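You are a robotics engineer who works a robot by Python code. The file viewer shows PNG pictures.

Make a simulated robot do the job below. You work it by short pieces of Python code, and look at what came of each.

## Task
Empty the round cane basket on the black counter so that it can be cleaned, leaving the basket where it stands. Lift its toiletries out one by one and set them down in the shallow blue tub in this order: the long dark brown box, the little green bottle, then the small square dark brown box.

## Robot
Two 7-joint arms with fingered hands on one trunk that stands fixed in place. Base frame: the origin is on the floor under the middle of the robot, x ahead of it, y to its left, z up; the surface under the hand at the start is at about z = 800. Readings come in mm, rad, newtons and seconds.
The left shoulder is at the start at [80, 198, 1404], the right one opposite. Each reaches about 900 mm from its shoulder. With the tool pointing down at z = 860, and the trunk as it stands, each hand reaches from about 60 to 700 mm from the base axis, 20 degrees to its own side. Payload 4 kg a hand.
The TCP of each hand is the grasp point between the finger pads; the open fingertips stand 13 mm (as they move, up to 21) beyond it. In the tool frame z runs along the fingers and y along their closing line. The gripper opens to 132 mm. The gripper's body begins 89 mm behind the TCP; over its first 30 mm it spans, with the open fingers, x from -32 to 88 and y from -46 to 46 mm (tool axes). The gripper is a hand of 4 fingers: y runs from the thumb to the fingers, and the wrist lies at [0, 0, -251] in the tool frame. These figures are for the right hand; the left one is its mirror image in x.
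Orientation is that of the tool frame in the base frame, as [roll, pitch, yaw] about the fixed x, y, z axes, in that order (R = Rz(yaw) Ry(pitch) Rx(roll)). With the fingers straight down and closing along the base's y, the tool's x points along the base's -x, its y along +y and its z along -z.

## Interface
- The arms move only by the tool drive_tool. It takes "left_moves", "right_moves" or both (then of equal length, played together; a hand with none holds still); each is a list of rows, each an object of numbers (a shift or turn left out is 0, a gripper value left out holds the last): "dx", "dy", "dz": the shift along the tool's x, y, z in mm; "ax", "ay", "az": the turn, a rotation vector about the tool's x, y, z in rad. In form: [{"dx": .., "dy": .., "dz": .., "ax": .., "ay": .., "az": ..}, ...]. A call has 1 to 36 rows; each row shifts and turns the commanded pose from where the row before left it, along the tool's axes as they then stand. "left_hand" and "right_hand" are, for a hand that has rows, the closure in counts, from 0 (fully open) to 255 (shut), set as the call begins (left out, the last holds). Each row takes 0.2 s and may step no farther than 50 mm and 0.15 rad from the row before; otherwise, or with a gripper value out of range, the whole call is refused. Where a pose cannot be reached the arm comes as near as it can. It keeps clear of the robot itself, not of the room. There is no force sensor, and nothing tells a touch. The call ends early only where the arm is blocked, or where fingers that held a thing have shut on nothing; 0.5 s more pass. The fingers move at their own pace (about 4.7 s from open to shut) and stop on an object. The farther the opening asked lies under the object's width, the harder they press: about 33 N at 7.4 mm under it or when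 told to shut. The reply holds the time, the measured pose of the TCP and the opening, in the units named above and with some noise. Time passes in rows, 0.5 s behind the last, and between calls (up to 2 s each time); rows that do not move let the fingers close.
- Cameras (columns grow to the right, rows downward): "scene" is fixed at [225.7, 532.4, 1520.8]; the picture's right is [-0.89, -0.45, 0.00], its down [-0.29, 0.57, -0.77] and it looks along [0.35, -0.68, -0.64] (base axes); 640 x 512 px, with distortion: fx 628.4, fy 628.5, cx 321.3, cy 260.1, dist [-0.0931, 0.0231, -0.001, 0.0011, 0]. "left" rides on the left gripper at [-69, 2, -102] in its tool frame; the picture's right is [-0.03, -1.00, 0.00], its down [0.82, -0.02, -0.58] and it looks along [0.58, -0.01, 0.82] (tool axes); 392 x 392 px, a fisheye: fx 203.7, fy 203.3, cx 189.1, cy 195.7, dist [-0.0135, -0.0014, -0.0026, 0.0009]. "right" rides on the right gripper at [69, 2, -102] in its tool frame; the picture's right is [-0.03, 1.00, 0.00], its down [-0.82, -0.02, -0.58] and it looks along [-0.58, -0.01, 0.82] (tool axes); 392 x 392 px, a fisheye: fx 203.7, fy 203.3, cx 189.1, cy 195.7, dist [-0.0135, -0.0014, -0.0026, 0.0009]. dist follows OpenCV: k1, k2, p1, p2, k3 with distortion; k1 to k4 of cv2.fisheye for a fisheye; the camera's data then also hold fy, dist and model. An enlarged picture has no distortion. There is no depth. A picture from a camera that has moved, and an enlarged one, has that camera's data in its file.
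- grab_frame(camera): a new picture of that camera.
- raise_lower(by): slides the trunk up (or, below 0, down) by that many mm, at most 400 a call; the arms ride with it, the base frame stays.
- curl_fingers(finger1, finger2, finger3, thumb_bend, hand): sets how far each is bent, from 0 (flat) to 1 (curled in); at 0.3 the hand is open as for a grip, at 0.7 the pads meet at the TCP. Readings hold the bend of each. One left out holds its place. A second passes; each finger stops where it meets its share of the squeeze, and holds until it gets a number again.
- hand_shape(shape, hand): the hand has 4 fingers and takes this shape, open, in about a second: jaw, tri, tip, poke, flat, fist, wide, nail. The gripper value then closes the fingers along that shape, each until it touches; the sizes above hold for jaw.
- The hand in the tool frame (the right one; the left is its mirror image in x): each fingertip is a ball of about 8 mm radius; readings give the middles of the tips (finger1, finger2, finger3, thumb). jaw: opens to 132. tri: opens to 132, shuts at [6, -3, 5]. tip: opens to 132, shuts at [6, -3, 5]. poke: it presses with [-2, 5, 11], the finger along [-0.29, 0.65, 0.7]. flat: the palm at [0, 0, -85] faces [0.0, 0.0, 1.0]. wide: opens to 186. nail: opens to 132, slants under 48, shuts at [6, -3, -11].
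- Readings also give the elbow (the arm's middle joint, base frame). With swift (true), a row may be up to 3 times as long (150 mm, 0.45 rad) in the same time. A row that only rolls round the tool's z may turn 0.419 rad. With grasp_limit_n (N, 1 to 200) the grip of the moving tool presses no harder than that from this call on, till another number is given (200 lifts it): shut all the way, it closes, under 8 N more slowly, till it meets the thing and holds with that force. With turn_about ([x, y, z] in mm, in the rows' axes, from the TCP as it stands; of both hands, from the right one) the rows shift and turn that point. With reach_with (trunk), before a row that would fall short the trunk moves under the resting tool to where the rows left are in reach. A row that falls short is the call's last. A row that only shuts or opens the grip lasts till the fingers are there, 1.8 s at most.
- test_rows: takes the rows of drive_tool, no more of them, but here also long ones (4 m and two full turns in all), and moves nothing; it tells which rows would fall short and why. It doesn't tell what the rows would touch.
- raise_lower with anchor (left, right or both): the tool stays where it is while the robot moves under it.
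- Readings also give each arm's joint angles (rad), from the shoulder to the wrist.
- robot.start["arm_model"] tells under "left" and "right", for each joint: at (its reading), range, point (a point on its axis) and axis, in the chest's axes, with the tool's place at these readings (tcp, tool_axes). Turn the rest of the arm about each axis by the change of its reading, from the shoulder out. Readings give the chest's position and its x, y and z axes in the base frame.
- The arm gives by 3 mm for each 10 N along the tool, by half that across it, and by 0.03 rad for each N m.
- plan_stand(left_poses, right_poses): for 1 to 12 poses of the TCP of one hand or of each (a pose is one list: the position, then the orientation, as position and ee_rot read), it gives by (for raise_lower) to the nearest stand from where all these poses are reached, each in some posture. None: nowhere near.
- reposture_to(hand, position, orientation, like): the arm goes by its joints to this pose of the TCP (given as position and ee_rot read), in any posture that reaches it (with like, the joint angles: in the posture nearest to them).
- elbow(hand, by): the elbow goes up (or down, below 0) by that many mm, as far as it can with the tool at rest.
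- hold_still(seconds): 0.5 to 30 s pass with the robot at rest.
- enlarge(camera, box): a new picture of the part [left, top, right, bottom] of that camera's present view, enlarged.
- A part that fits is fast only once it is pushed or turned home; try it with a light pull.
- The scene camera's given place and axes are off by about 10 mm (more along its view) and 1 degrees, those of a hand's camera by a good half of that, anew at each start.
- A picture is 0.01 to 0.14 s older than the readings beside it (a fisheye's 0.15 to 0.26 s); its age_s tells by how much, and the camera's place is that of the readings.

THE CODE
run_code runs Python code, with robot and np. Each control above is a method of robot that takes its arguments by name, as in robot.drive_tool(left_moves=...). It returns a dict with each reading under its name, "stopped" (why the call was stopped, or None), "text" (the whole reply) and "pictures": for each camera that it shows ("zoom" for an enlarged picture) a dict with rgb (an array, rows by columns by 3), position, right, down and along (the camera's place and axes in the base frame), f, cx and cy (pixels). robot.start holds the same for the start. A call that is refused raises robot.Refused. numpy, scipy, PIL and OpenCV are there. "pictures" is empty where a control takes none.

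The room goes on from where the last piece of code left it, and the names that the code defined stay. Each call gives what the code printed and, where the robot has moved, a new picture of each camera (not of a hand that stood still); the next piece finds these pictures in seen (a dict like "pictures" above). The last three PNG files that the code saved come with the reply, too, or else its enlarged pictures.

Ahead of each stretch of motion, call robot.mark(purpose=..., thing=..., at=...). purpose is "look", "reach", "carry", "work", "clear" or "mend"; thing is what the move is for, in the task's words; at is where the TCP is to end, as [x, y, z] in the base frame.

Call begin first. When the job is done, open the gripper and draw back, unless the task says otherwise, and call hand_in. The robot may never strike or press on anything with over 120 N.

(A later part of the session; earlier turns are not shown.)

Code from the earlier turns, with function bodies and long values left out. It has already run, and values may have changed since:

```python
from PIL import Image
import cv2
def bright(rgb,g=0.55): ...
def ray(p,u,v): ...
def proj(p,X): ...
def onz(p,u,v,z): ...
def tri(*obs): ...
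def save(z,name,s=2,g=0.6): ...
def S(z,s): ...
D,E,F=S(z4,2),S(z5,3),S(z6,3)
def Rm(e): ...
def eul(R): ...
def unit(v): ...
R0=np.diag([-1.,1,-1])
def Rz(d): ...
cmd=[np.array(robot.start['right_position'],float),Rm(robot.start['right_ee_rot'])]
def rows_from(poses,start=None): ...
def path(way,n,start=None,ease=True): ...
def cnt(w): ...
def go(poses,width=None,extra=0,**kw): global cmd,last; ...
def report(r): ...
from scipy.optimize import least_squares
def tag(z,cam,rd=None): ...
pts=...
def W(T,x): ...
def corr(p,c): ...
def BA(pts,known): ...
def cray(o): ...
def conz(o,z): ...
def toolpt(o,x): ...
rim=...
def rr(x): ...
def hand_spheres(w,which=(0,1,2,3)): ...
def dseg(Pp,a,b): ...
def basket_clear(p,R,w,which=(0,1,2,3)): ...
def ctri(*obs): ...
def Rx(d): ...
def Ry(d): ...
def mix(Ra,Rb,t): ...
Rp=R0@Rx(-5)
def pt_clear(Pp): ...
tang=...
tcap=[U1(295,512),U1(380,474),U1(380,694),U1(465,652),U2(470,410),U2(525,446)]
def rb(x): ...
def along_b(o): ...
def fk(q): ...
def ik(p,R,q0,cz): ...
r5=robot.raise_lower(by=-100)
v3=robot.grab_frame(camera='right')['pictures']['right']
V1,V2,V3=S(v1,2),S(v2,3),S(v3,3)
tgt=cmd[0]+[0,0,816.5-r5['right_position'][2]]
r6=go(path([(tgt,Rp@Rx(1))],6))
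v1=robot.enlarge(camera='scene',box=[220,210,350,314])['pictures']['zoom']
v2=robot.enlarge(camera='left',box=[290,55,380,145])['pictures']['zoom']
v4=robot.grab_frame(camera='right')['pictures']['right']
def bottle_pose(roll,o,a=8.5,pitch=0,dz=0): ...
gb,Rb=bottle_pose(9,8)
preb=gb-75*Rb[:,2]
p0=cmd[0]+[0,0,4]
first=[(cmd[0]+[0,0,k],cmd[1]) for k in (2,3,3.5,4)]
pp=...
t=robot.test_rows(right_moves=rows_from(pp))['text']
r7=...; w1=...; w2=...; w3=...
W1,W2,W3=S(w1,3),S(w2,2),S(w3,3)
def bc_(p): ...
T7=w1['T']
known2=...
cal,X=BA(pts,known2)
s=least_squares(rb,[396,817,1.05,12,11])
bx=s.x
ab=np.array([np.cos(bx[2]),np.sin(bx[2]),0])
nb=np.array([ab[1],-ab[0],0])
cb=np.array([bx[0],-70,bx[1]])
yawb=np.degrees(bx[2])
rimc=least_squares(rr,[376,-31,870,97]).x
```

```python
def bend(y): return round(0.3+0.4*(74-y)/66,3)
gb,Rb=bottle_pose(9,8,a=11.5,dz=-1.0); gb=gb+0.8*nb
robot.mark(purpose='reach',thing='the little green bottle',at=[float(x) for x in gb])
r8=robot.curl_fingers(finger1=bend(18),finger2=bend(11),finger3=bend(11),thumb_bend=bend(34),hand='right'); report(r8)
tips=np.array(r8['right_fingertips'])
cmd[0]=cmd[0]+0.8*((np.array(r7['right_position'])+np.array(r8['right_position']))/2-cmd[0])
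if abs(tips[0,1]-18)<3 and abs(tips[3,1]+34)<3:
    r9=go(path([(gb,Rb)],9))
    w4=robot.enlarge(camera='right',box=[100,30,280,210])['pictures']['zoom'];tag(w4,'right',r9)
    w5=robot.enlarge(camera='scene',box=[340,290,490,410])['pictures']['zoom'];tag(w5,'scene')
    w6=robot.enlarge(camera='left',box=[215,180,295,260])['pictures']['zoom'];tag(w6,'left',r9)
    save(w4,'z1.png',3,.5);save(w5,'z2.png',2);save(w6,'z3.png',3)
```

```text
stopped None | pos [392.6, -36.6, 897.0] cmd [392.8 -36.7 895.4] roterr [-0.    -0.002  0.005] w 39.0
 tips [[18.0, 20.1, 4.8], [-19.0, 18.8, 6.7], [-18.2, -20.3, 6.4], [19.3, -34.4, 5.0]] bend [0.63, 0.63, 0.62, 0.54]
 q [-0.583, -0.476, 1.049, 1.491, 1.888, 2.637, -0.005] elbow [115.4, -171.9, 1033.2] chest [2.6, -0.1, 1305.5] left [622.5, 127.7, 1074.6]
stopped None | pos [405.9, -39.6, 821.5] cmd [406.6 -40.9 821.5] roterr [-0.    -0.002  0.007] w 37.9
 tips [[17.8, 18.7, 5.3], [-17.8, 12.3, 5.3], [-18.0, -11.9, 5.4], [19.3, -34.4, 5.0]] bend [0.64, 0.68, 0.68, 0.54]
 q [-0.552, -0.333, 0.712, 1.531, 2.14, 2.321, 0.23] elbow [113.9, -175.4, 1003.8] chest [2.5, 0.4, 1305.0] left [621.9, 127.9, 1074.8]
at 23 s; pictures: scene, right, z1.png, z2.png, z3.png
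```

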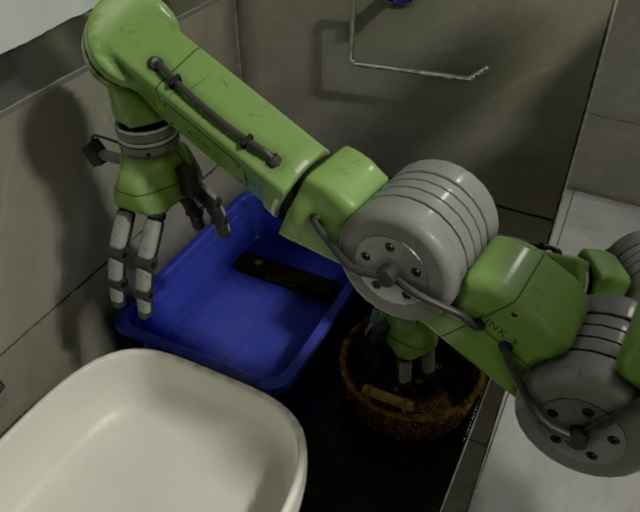

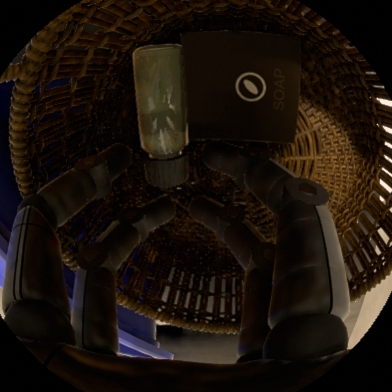

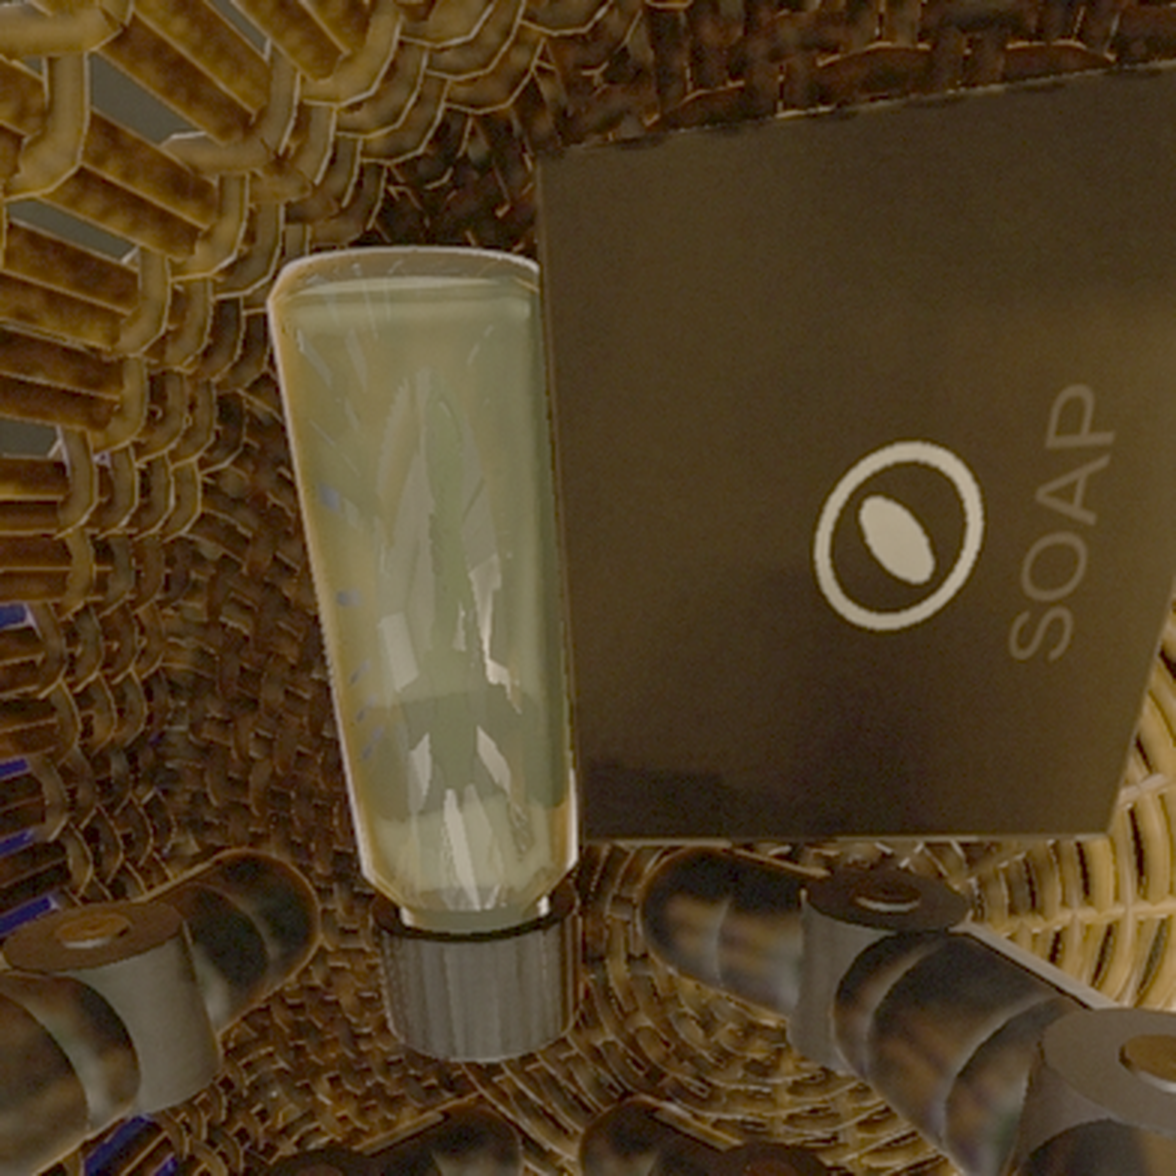

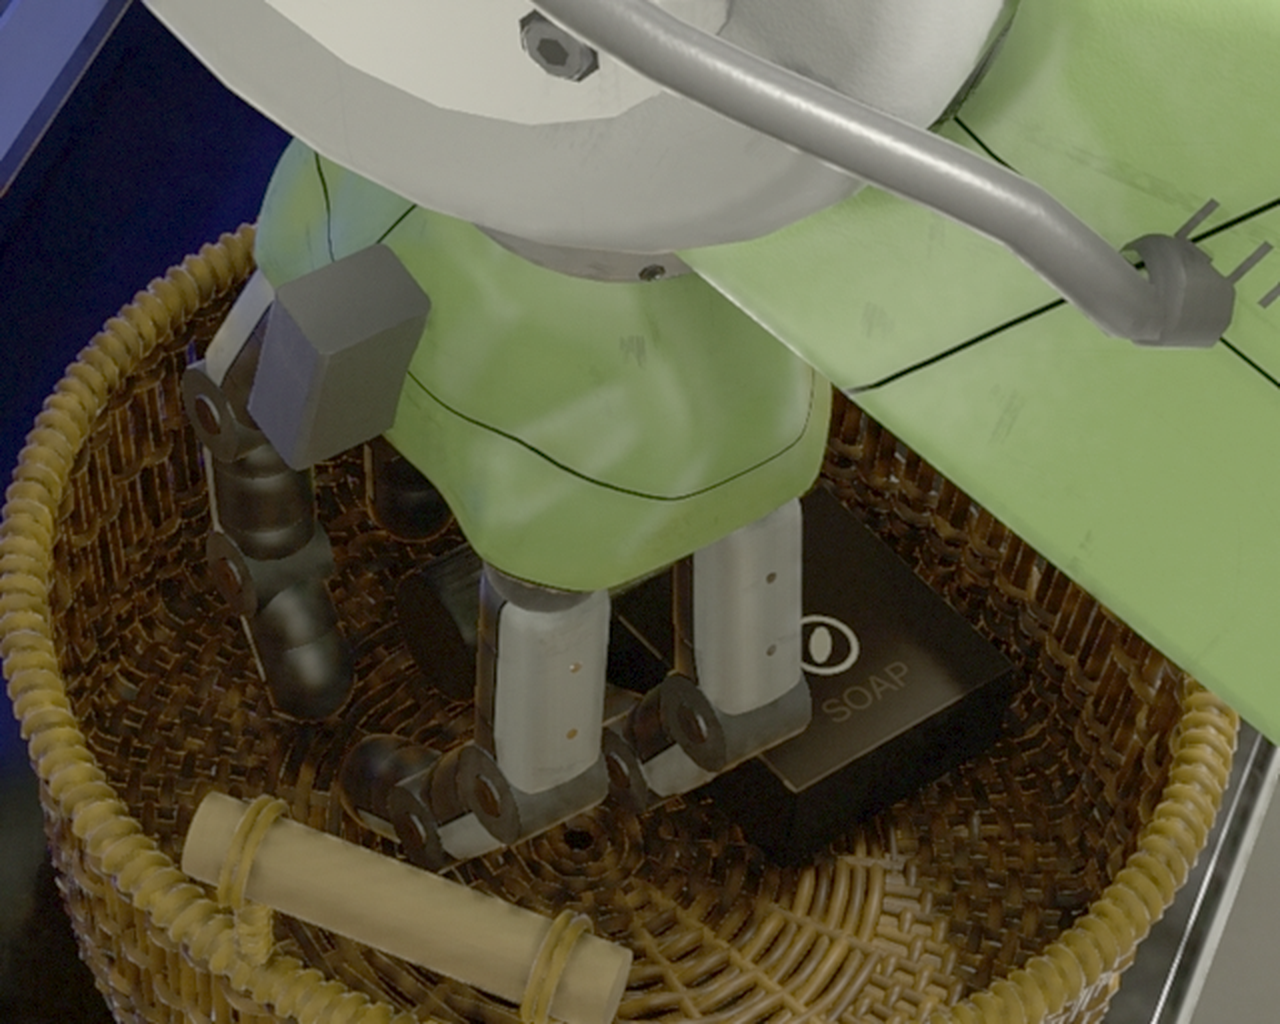

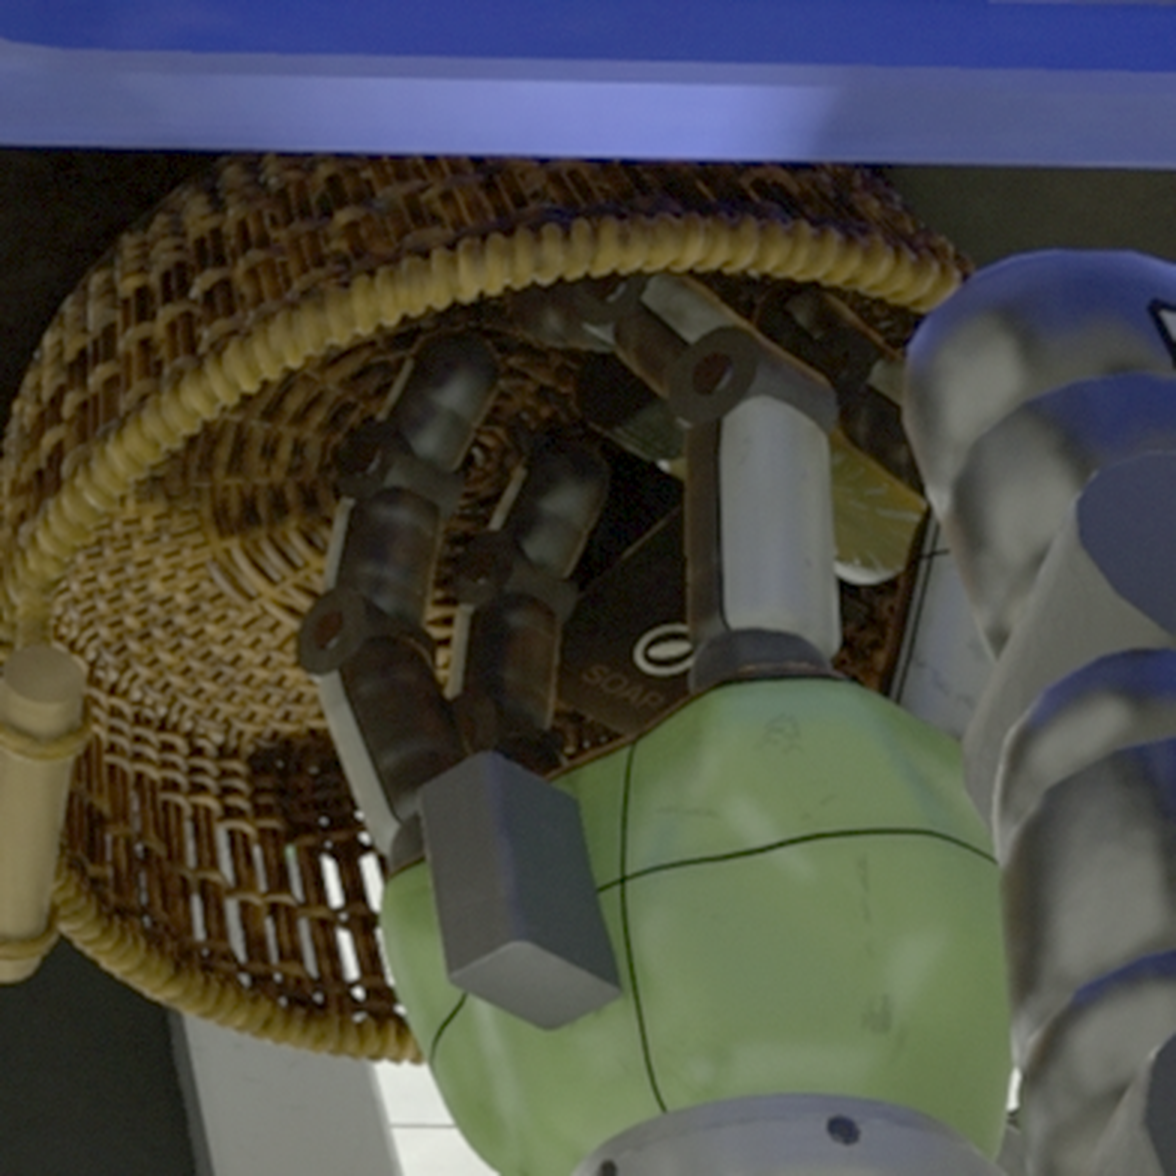

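```python
W4,W5,W6=S(w4,3),S(w5,2),S(w6,3)
T9=w4['T']
w7=robot.enlarge(camera='right',box=[112,115,222,225])['pictures']['zoom'];tag(w7,'right',r9)
im=np.array(Image.fromarray(bright(w7['rgb'],.5)).resize((1176,1176),Image.LANCZOS))
def draw(im,z,Xs,col,s=3,r=3):
    for u,v in proj(corr(z,cal),Xs): cv2.circle(im,(int(round((u+.5)*s-.5)),int(round((v+.5)*s-.5))),r,col,-1)
th=np.linspace(0,2*np.pi,30)
for a in (7,22.4): draw(im,w7,[cb+a*ab+12*(np.cos(t)*nb+np.sin(t)*np.array([0,0,1])) for t in th],(255,0,0))
draw(im,w7,[W(T9,t) for t in r9['right_fingertips']],(0,255,0),r=5)
draw(im,w7,[X['s1']],(0,255,255))
Image.fromarray(im).save('z1.png')
print([bc_(W(T9,t)) for t in r9['right_fingertips']])
```

```text
[array([ 12.6, -27. , 813.3]), array([ 48.1, -20.4, 814.4]), array([ 48.1,   3.5, 818.1]), array([ 10.7,  25.4, 821.9])]
at 23 s; pictures: z1.png
```

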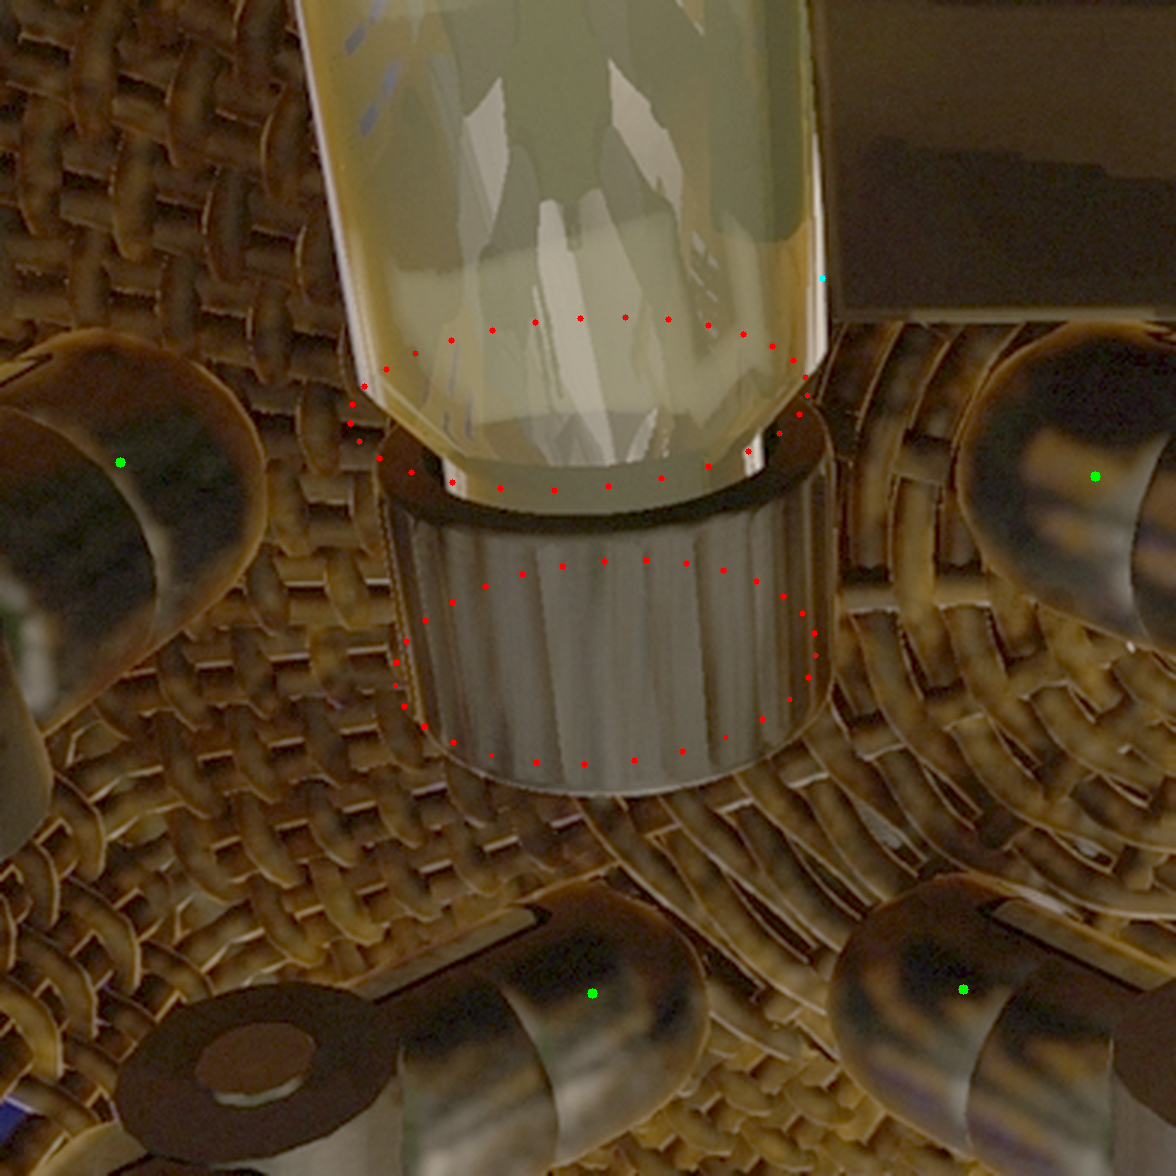

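```python
r10=go([(cmd[0]+3.5*ab,cmd[1])],grasp_limit_n=20)
r11=robot.curl_fingers(finger1=0.71,thumb_bend=bend(21),hand='right'); report(r11)
w8=robot.enlarge(camera='right',box=[100,30,280,210])['pictures']['zoom'];tag(w8,'right',r11)
w9=robot.enlarge(camera='scene',box=[360,310,465,394])['pictures']['zoom'];tag(w9,'scene')
save(w8,'z1.png',3,.5);save(w9,'z2.png',2,.5)
```

```text
stopped None | pos [407.4, -37.7, 821.4] cmd [408.5 -38.  821.5] roterr [-0.001  0.     0.007] w 37.1
 tips [[18.1, 18.3, 3.7], [-17.8, 12.3, 5.3], [-18.0, -11.9, 5.4], [19.3, -34.4, 5.0]] bend [0.64, 0.68, 0.68, 0.54]
 q [-0.553, -0.321, 0.71, 1.52, 2.14, 2.323, 0.232] elbow [114.0, -174.1, 1003.3] chest [2.8, 0.0, 1304.9] left [622.4, 127.5, 1074.6]
stopped None | pos [407.9, -37.3, 823.3] cmd [408.5 -38.  821.5] roterr [-0.    -0.002  0.007] w 20.4
 tips [[18.2, 15.3, 6.2], [-17.8, 12.3, 5.3], [-18.0, -11.9, 5.4], [17.3, -20.5, 4.9]] bend [0.65, 0.68, 0.68, 0.62]
 q [-0.553, -0.321, 0.712, 1.518, 2.136, 2.325, 0.23] elbow [120.4, -173.3, 1004.4] chest [2.9, 0.0, 1304.9] left [622.4, 127.5, 1074.7]
at 25 s; pictures: scene, right, z1.png, z2.png
```

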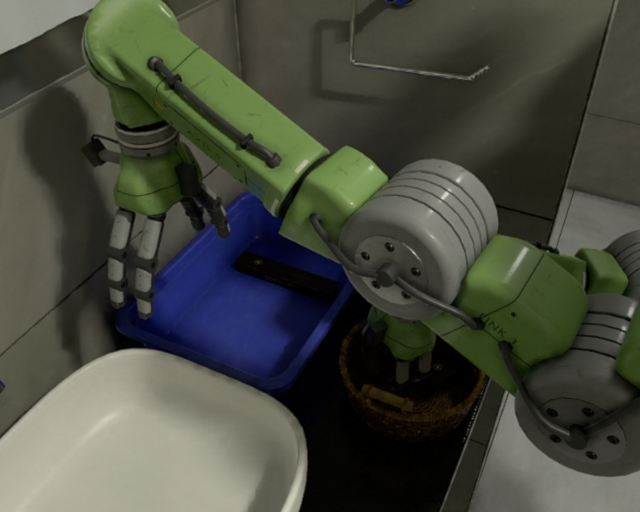

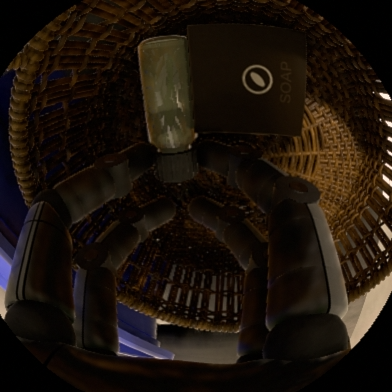

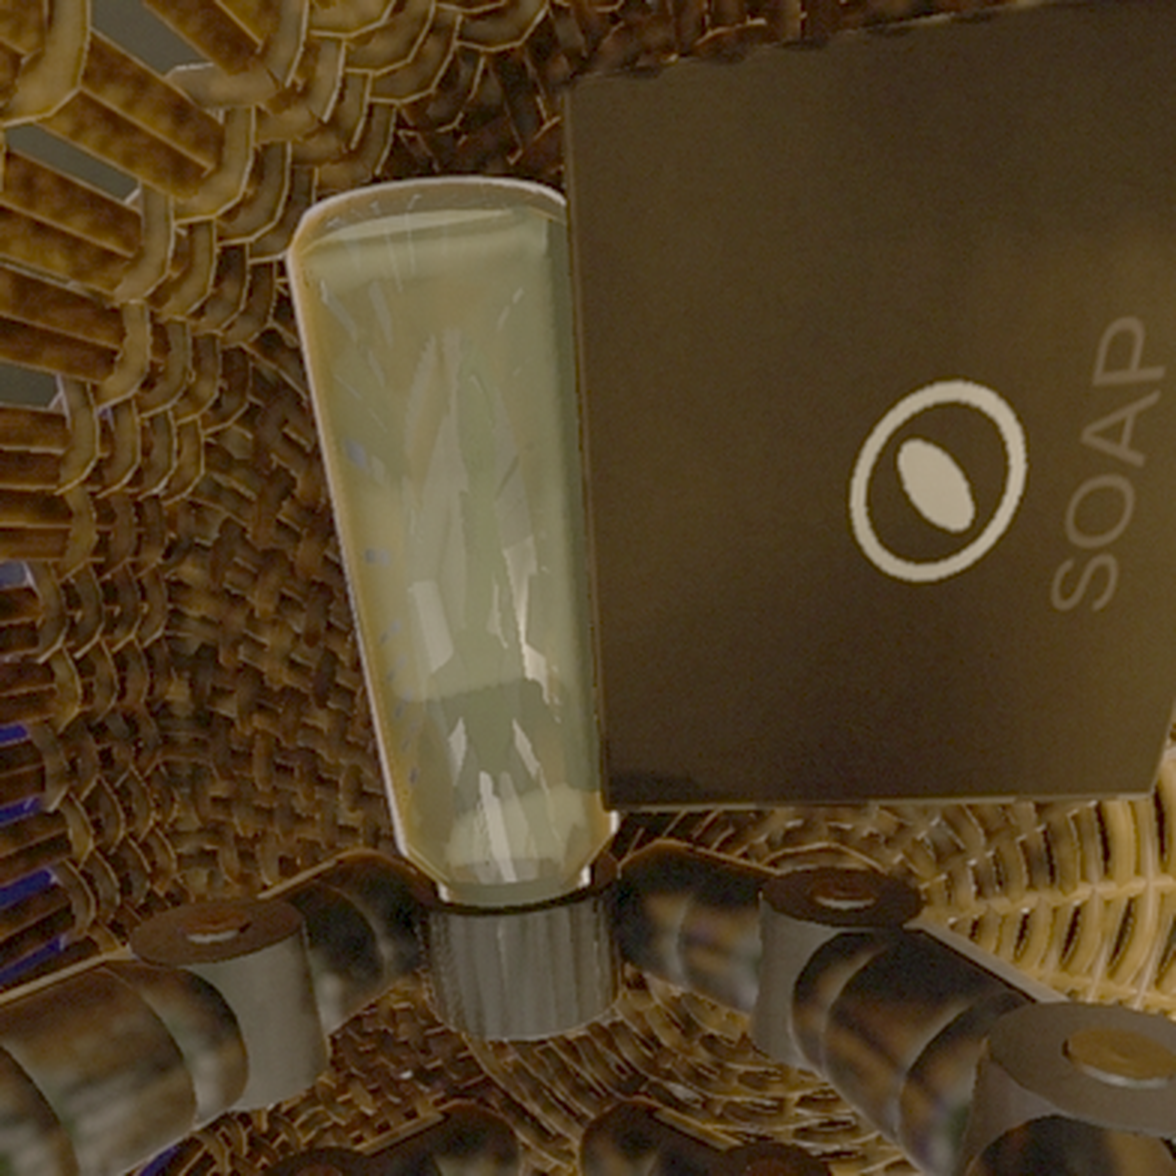

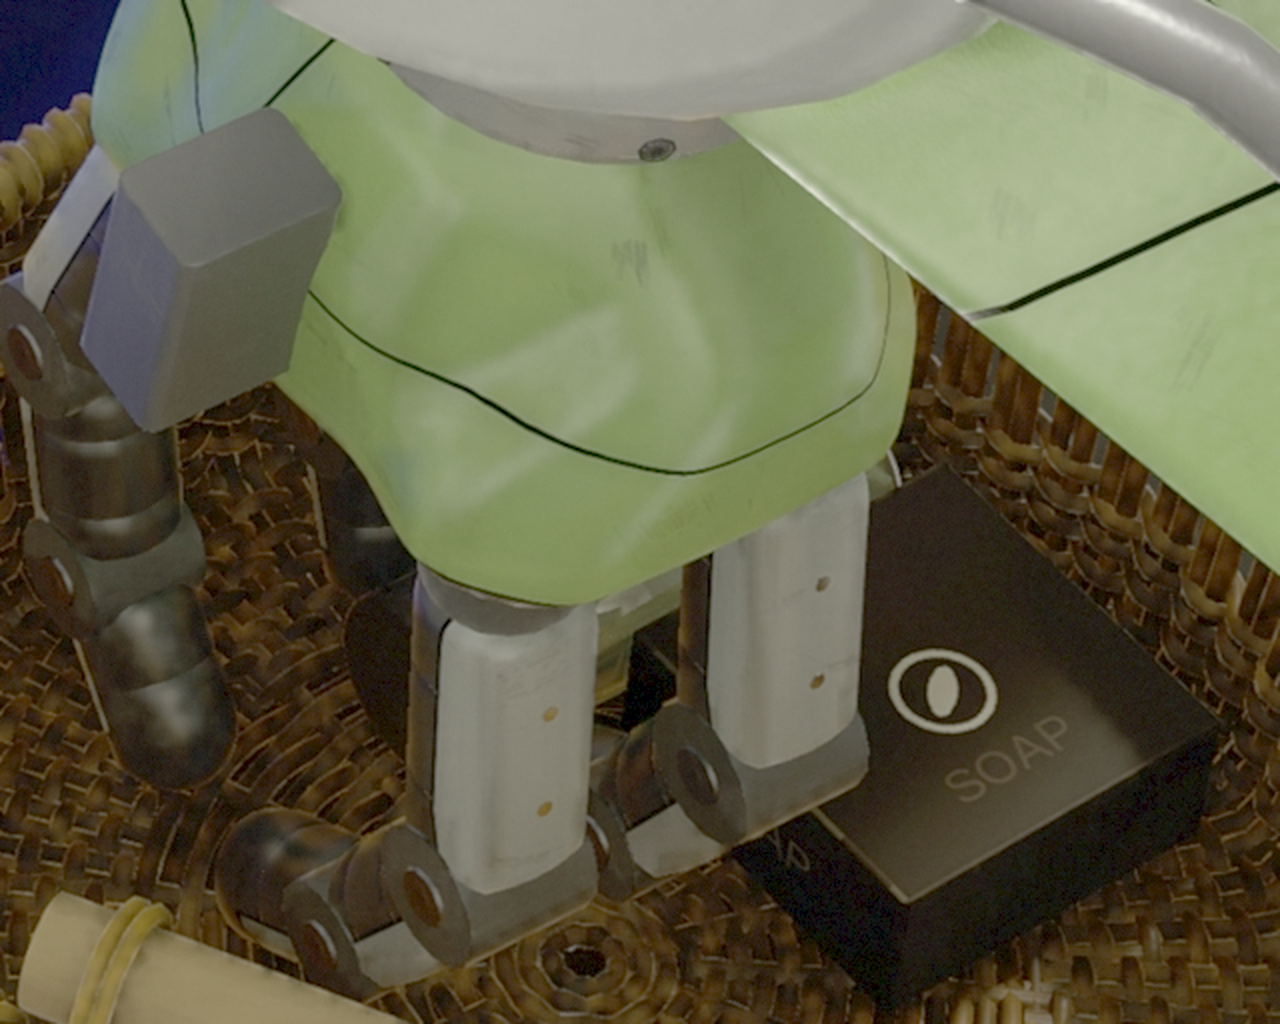

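```python
robot.mark(purpose='carry',thing='the little green bottle',at=[630,-70,822])
up=unit([0.04,0.02,1])
r12=go([(cmd[0]+k*up,cmd[1]) for k in (3,8,14,21,28)])
w8=robot.enlarge(camera='right',box=[100,30,280,210])['pictures']['zoom'];tag(w8,'right',r12)
w9=robot.enlarge(camera='scene',box=[360,310,465,394])['pictures']['zoom'];tag(w9,'scene')
w6=robot.enlarge(camera='left',box=[215,180,295,260])['pictures']['zoom'];tag(w6,'left',r12)
save(w8,'z1.png',3,.5);save(w9,'z2.png',2,.5);save(w6,'z3.png',3)
```

```text
stopped None | pos [408.6, -36.7, 848.8] cmd [409.6 -37.4 849.4] roterr [-0.    -0.003  0.007] w 22.1
 tips [[18.7, 14.3, 8.4], [-17.8, 12.3, 5.3], [-18.0, -11.9, 5.4], [19.3, -23.2, 7.2]] bend [0.65, 0.68, 0.68, 0.62]
 q [-0.555, -0.346, 0.803, 1.515, 2.058, 2.435, 0.145] elbow [123.2, -170.7, 1011.1] chest [3.4, 0.4, 1304.6] left [622.6, 127.7, 1074.6]
at 27 s; pictures: scene, right, z1.png, z2.png, z3.png
```

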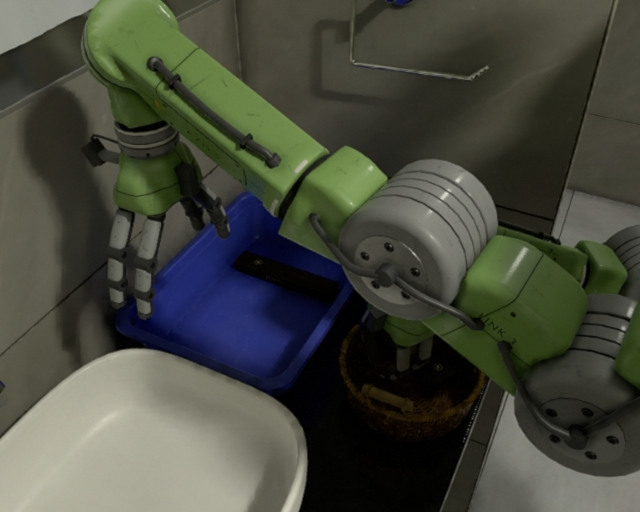

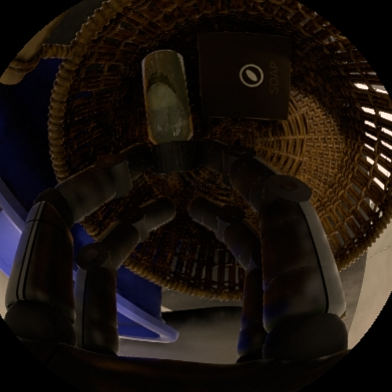

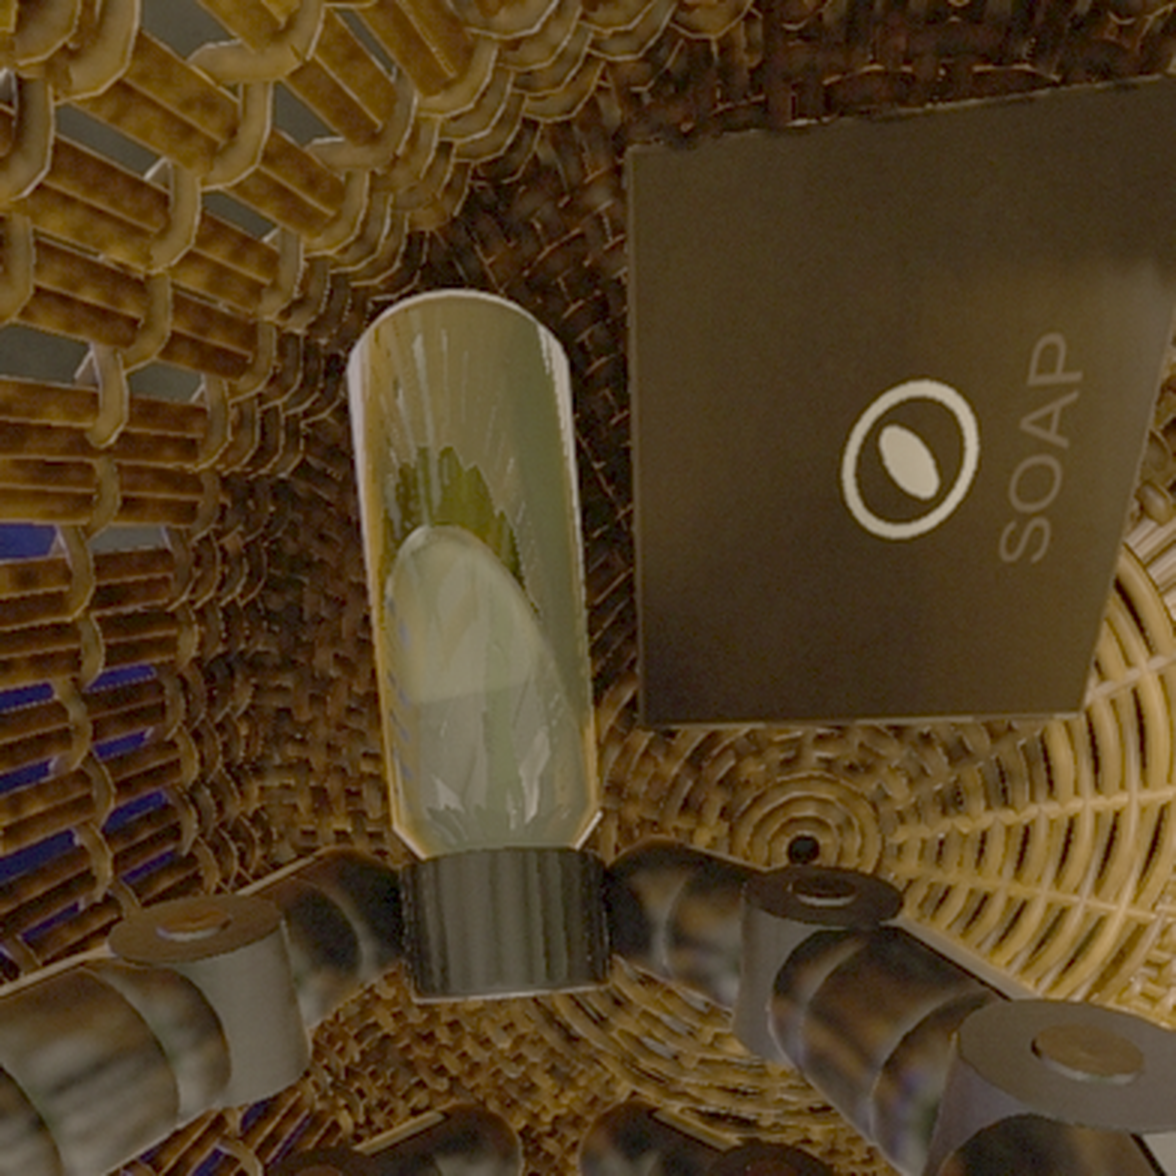

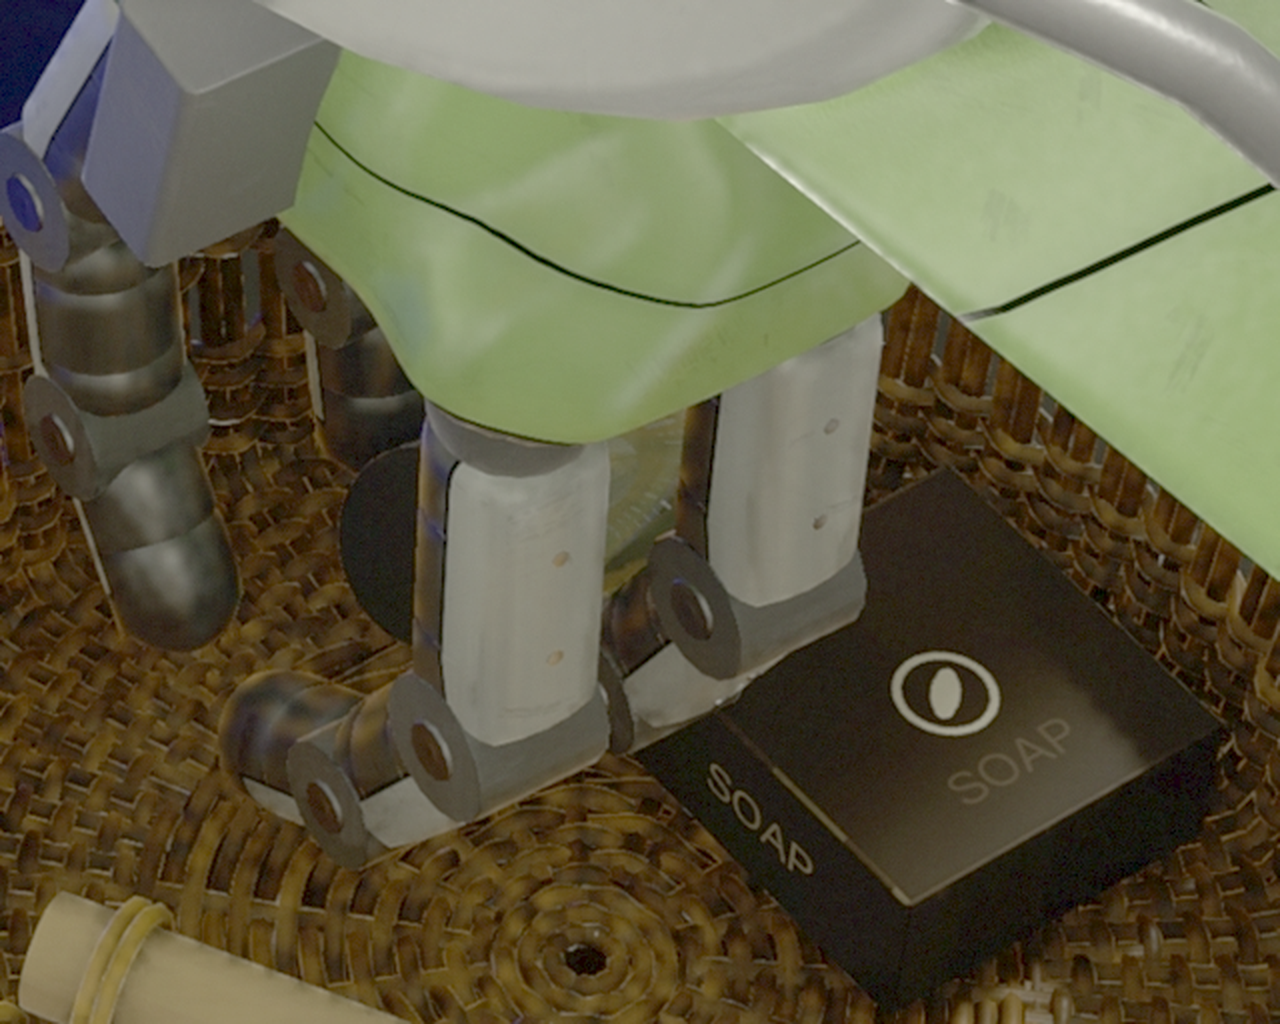

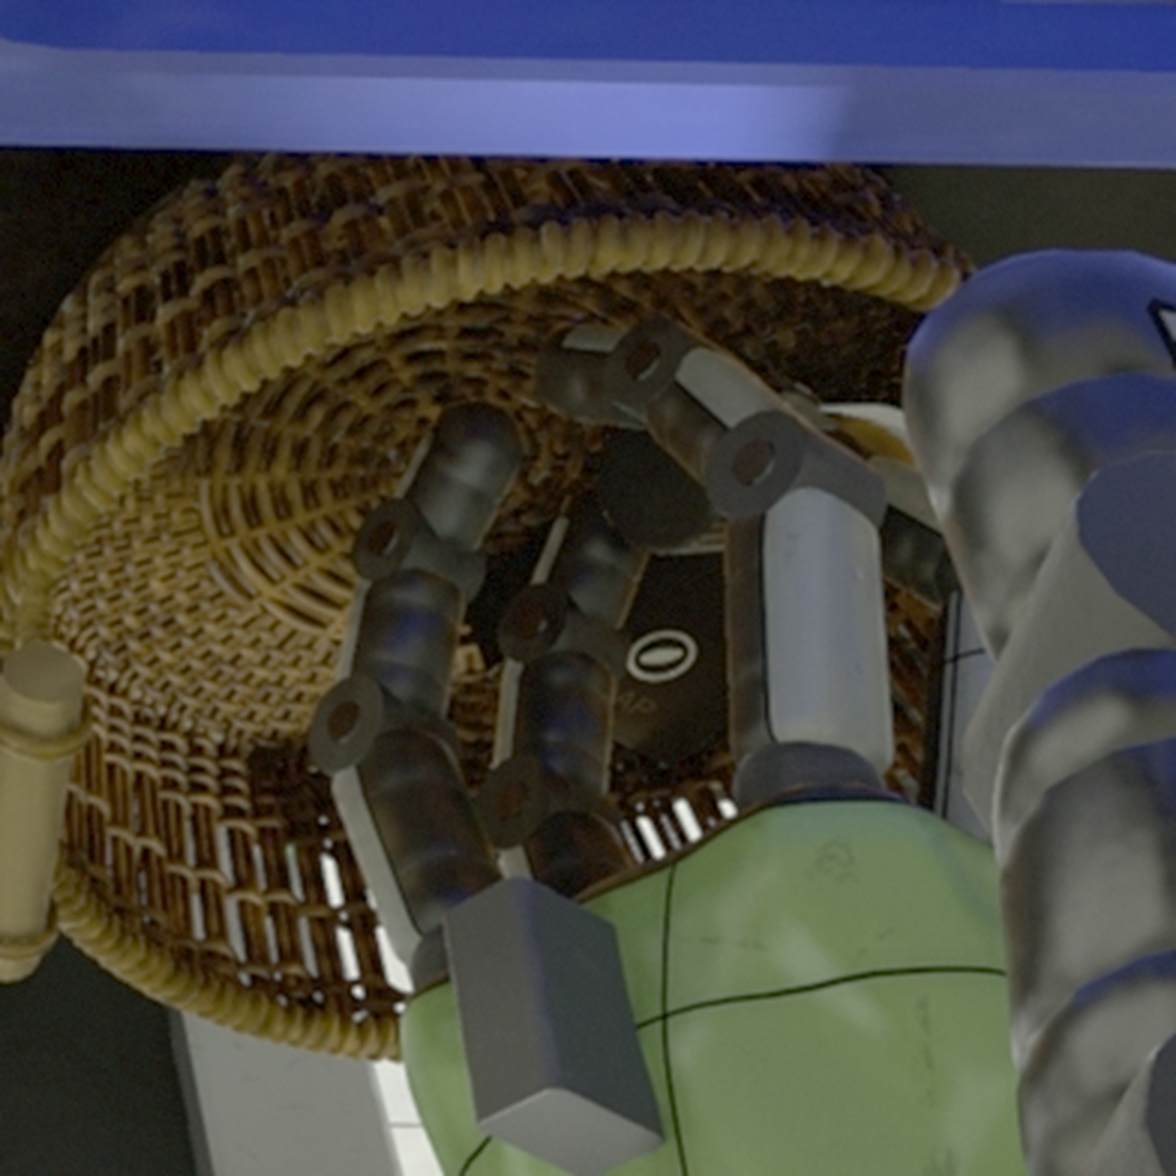

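```python
Rb0=Rz(yawb)@R0
r13=go(path([(cmd[0]+[0,0,48],mix(Rb,Rb0,.5))],7))
w8=robot.enlarge(camera='right',box=[100,30,280,210])['pictures']['zoom'];tag(w8,'right',r13)
w9=robot.enlarge(camera='scene',box=[360,300,465,384])['pictures']['zoom'];tag(w9,'scene')
w6=robot.enlarge(camera='left',box=[215,185,295,265])['pictures']['zoom'];tag(w6,'left',r13)
save(w8,'z1.png',3,.5);save(w9,'z2.png',2,.5);save(w6,'z3.png',3)
```

```text
stopped None | pos [409.9, -35.6, 895.1] cmd [409.6 -37.4 897.4] roterr [-0.001 -0.002 -0.003] w 21.3
 tips [[17.9, 15.1, 8.5], [-17.8, 12.3, 5.3], [-18.0, -11.9, 5.4], [18.6, -19.8, 4.7]] bend [0.64, 0.68, 0.68, 0.62]
 q [-0.504, -0.396, 1.056, 1.391, 1.927, 2.69, -0.099] elbow [136.0, -164.8, 1040.3] chest [3.4, 0.2, 1304.6] left [622.5, 127.7, 1074.6]
at 29 s; pictures: scene, right, z1.png, z2.png, z3.png
```

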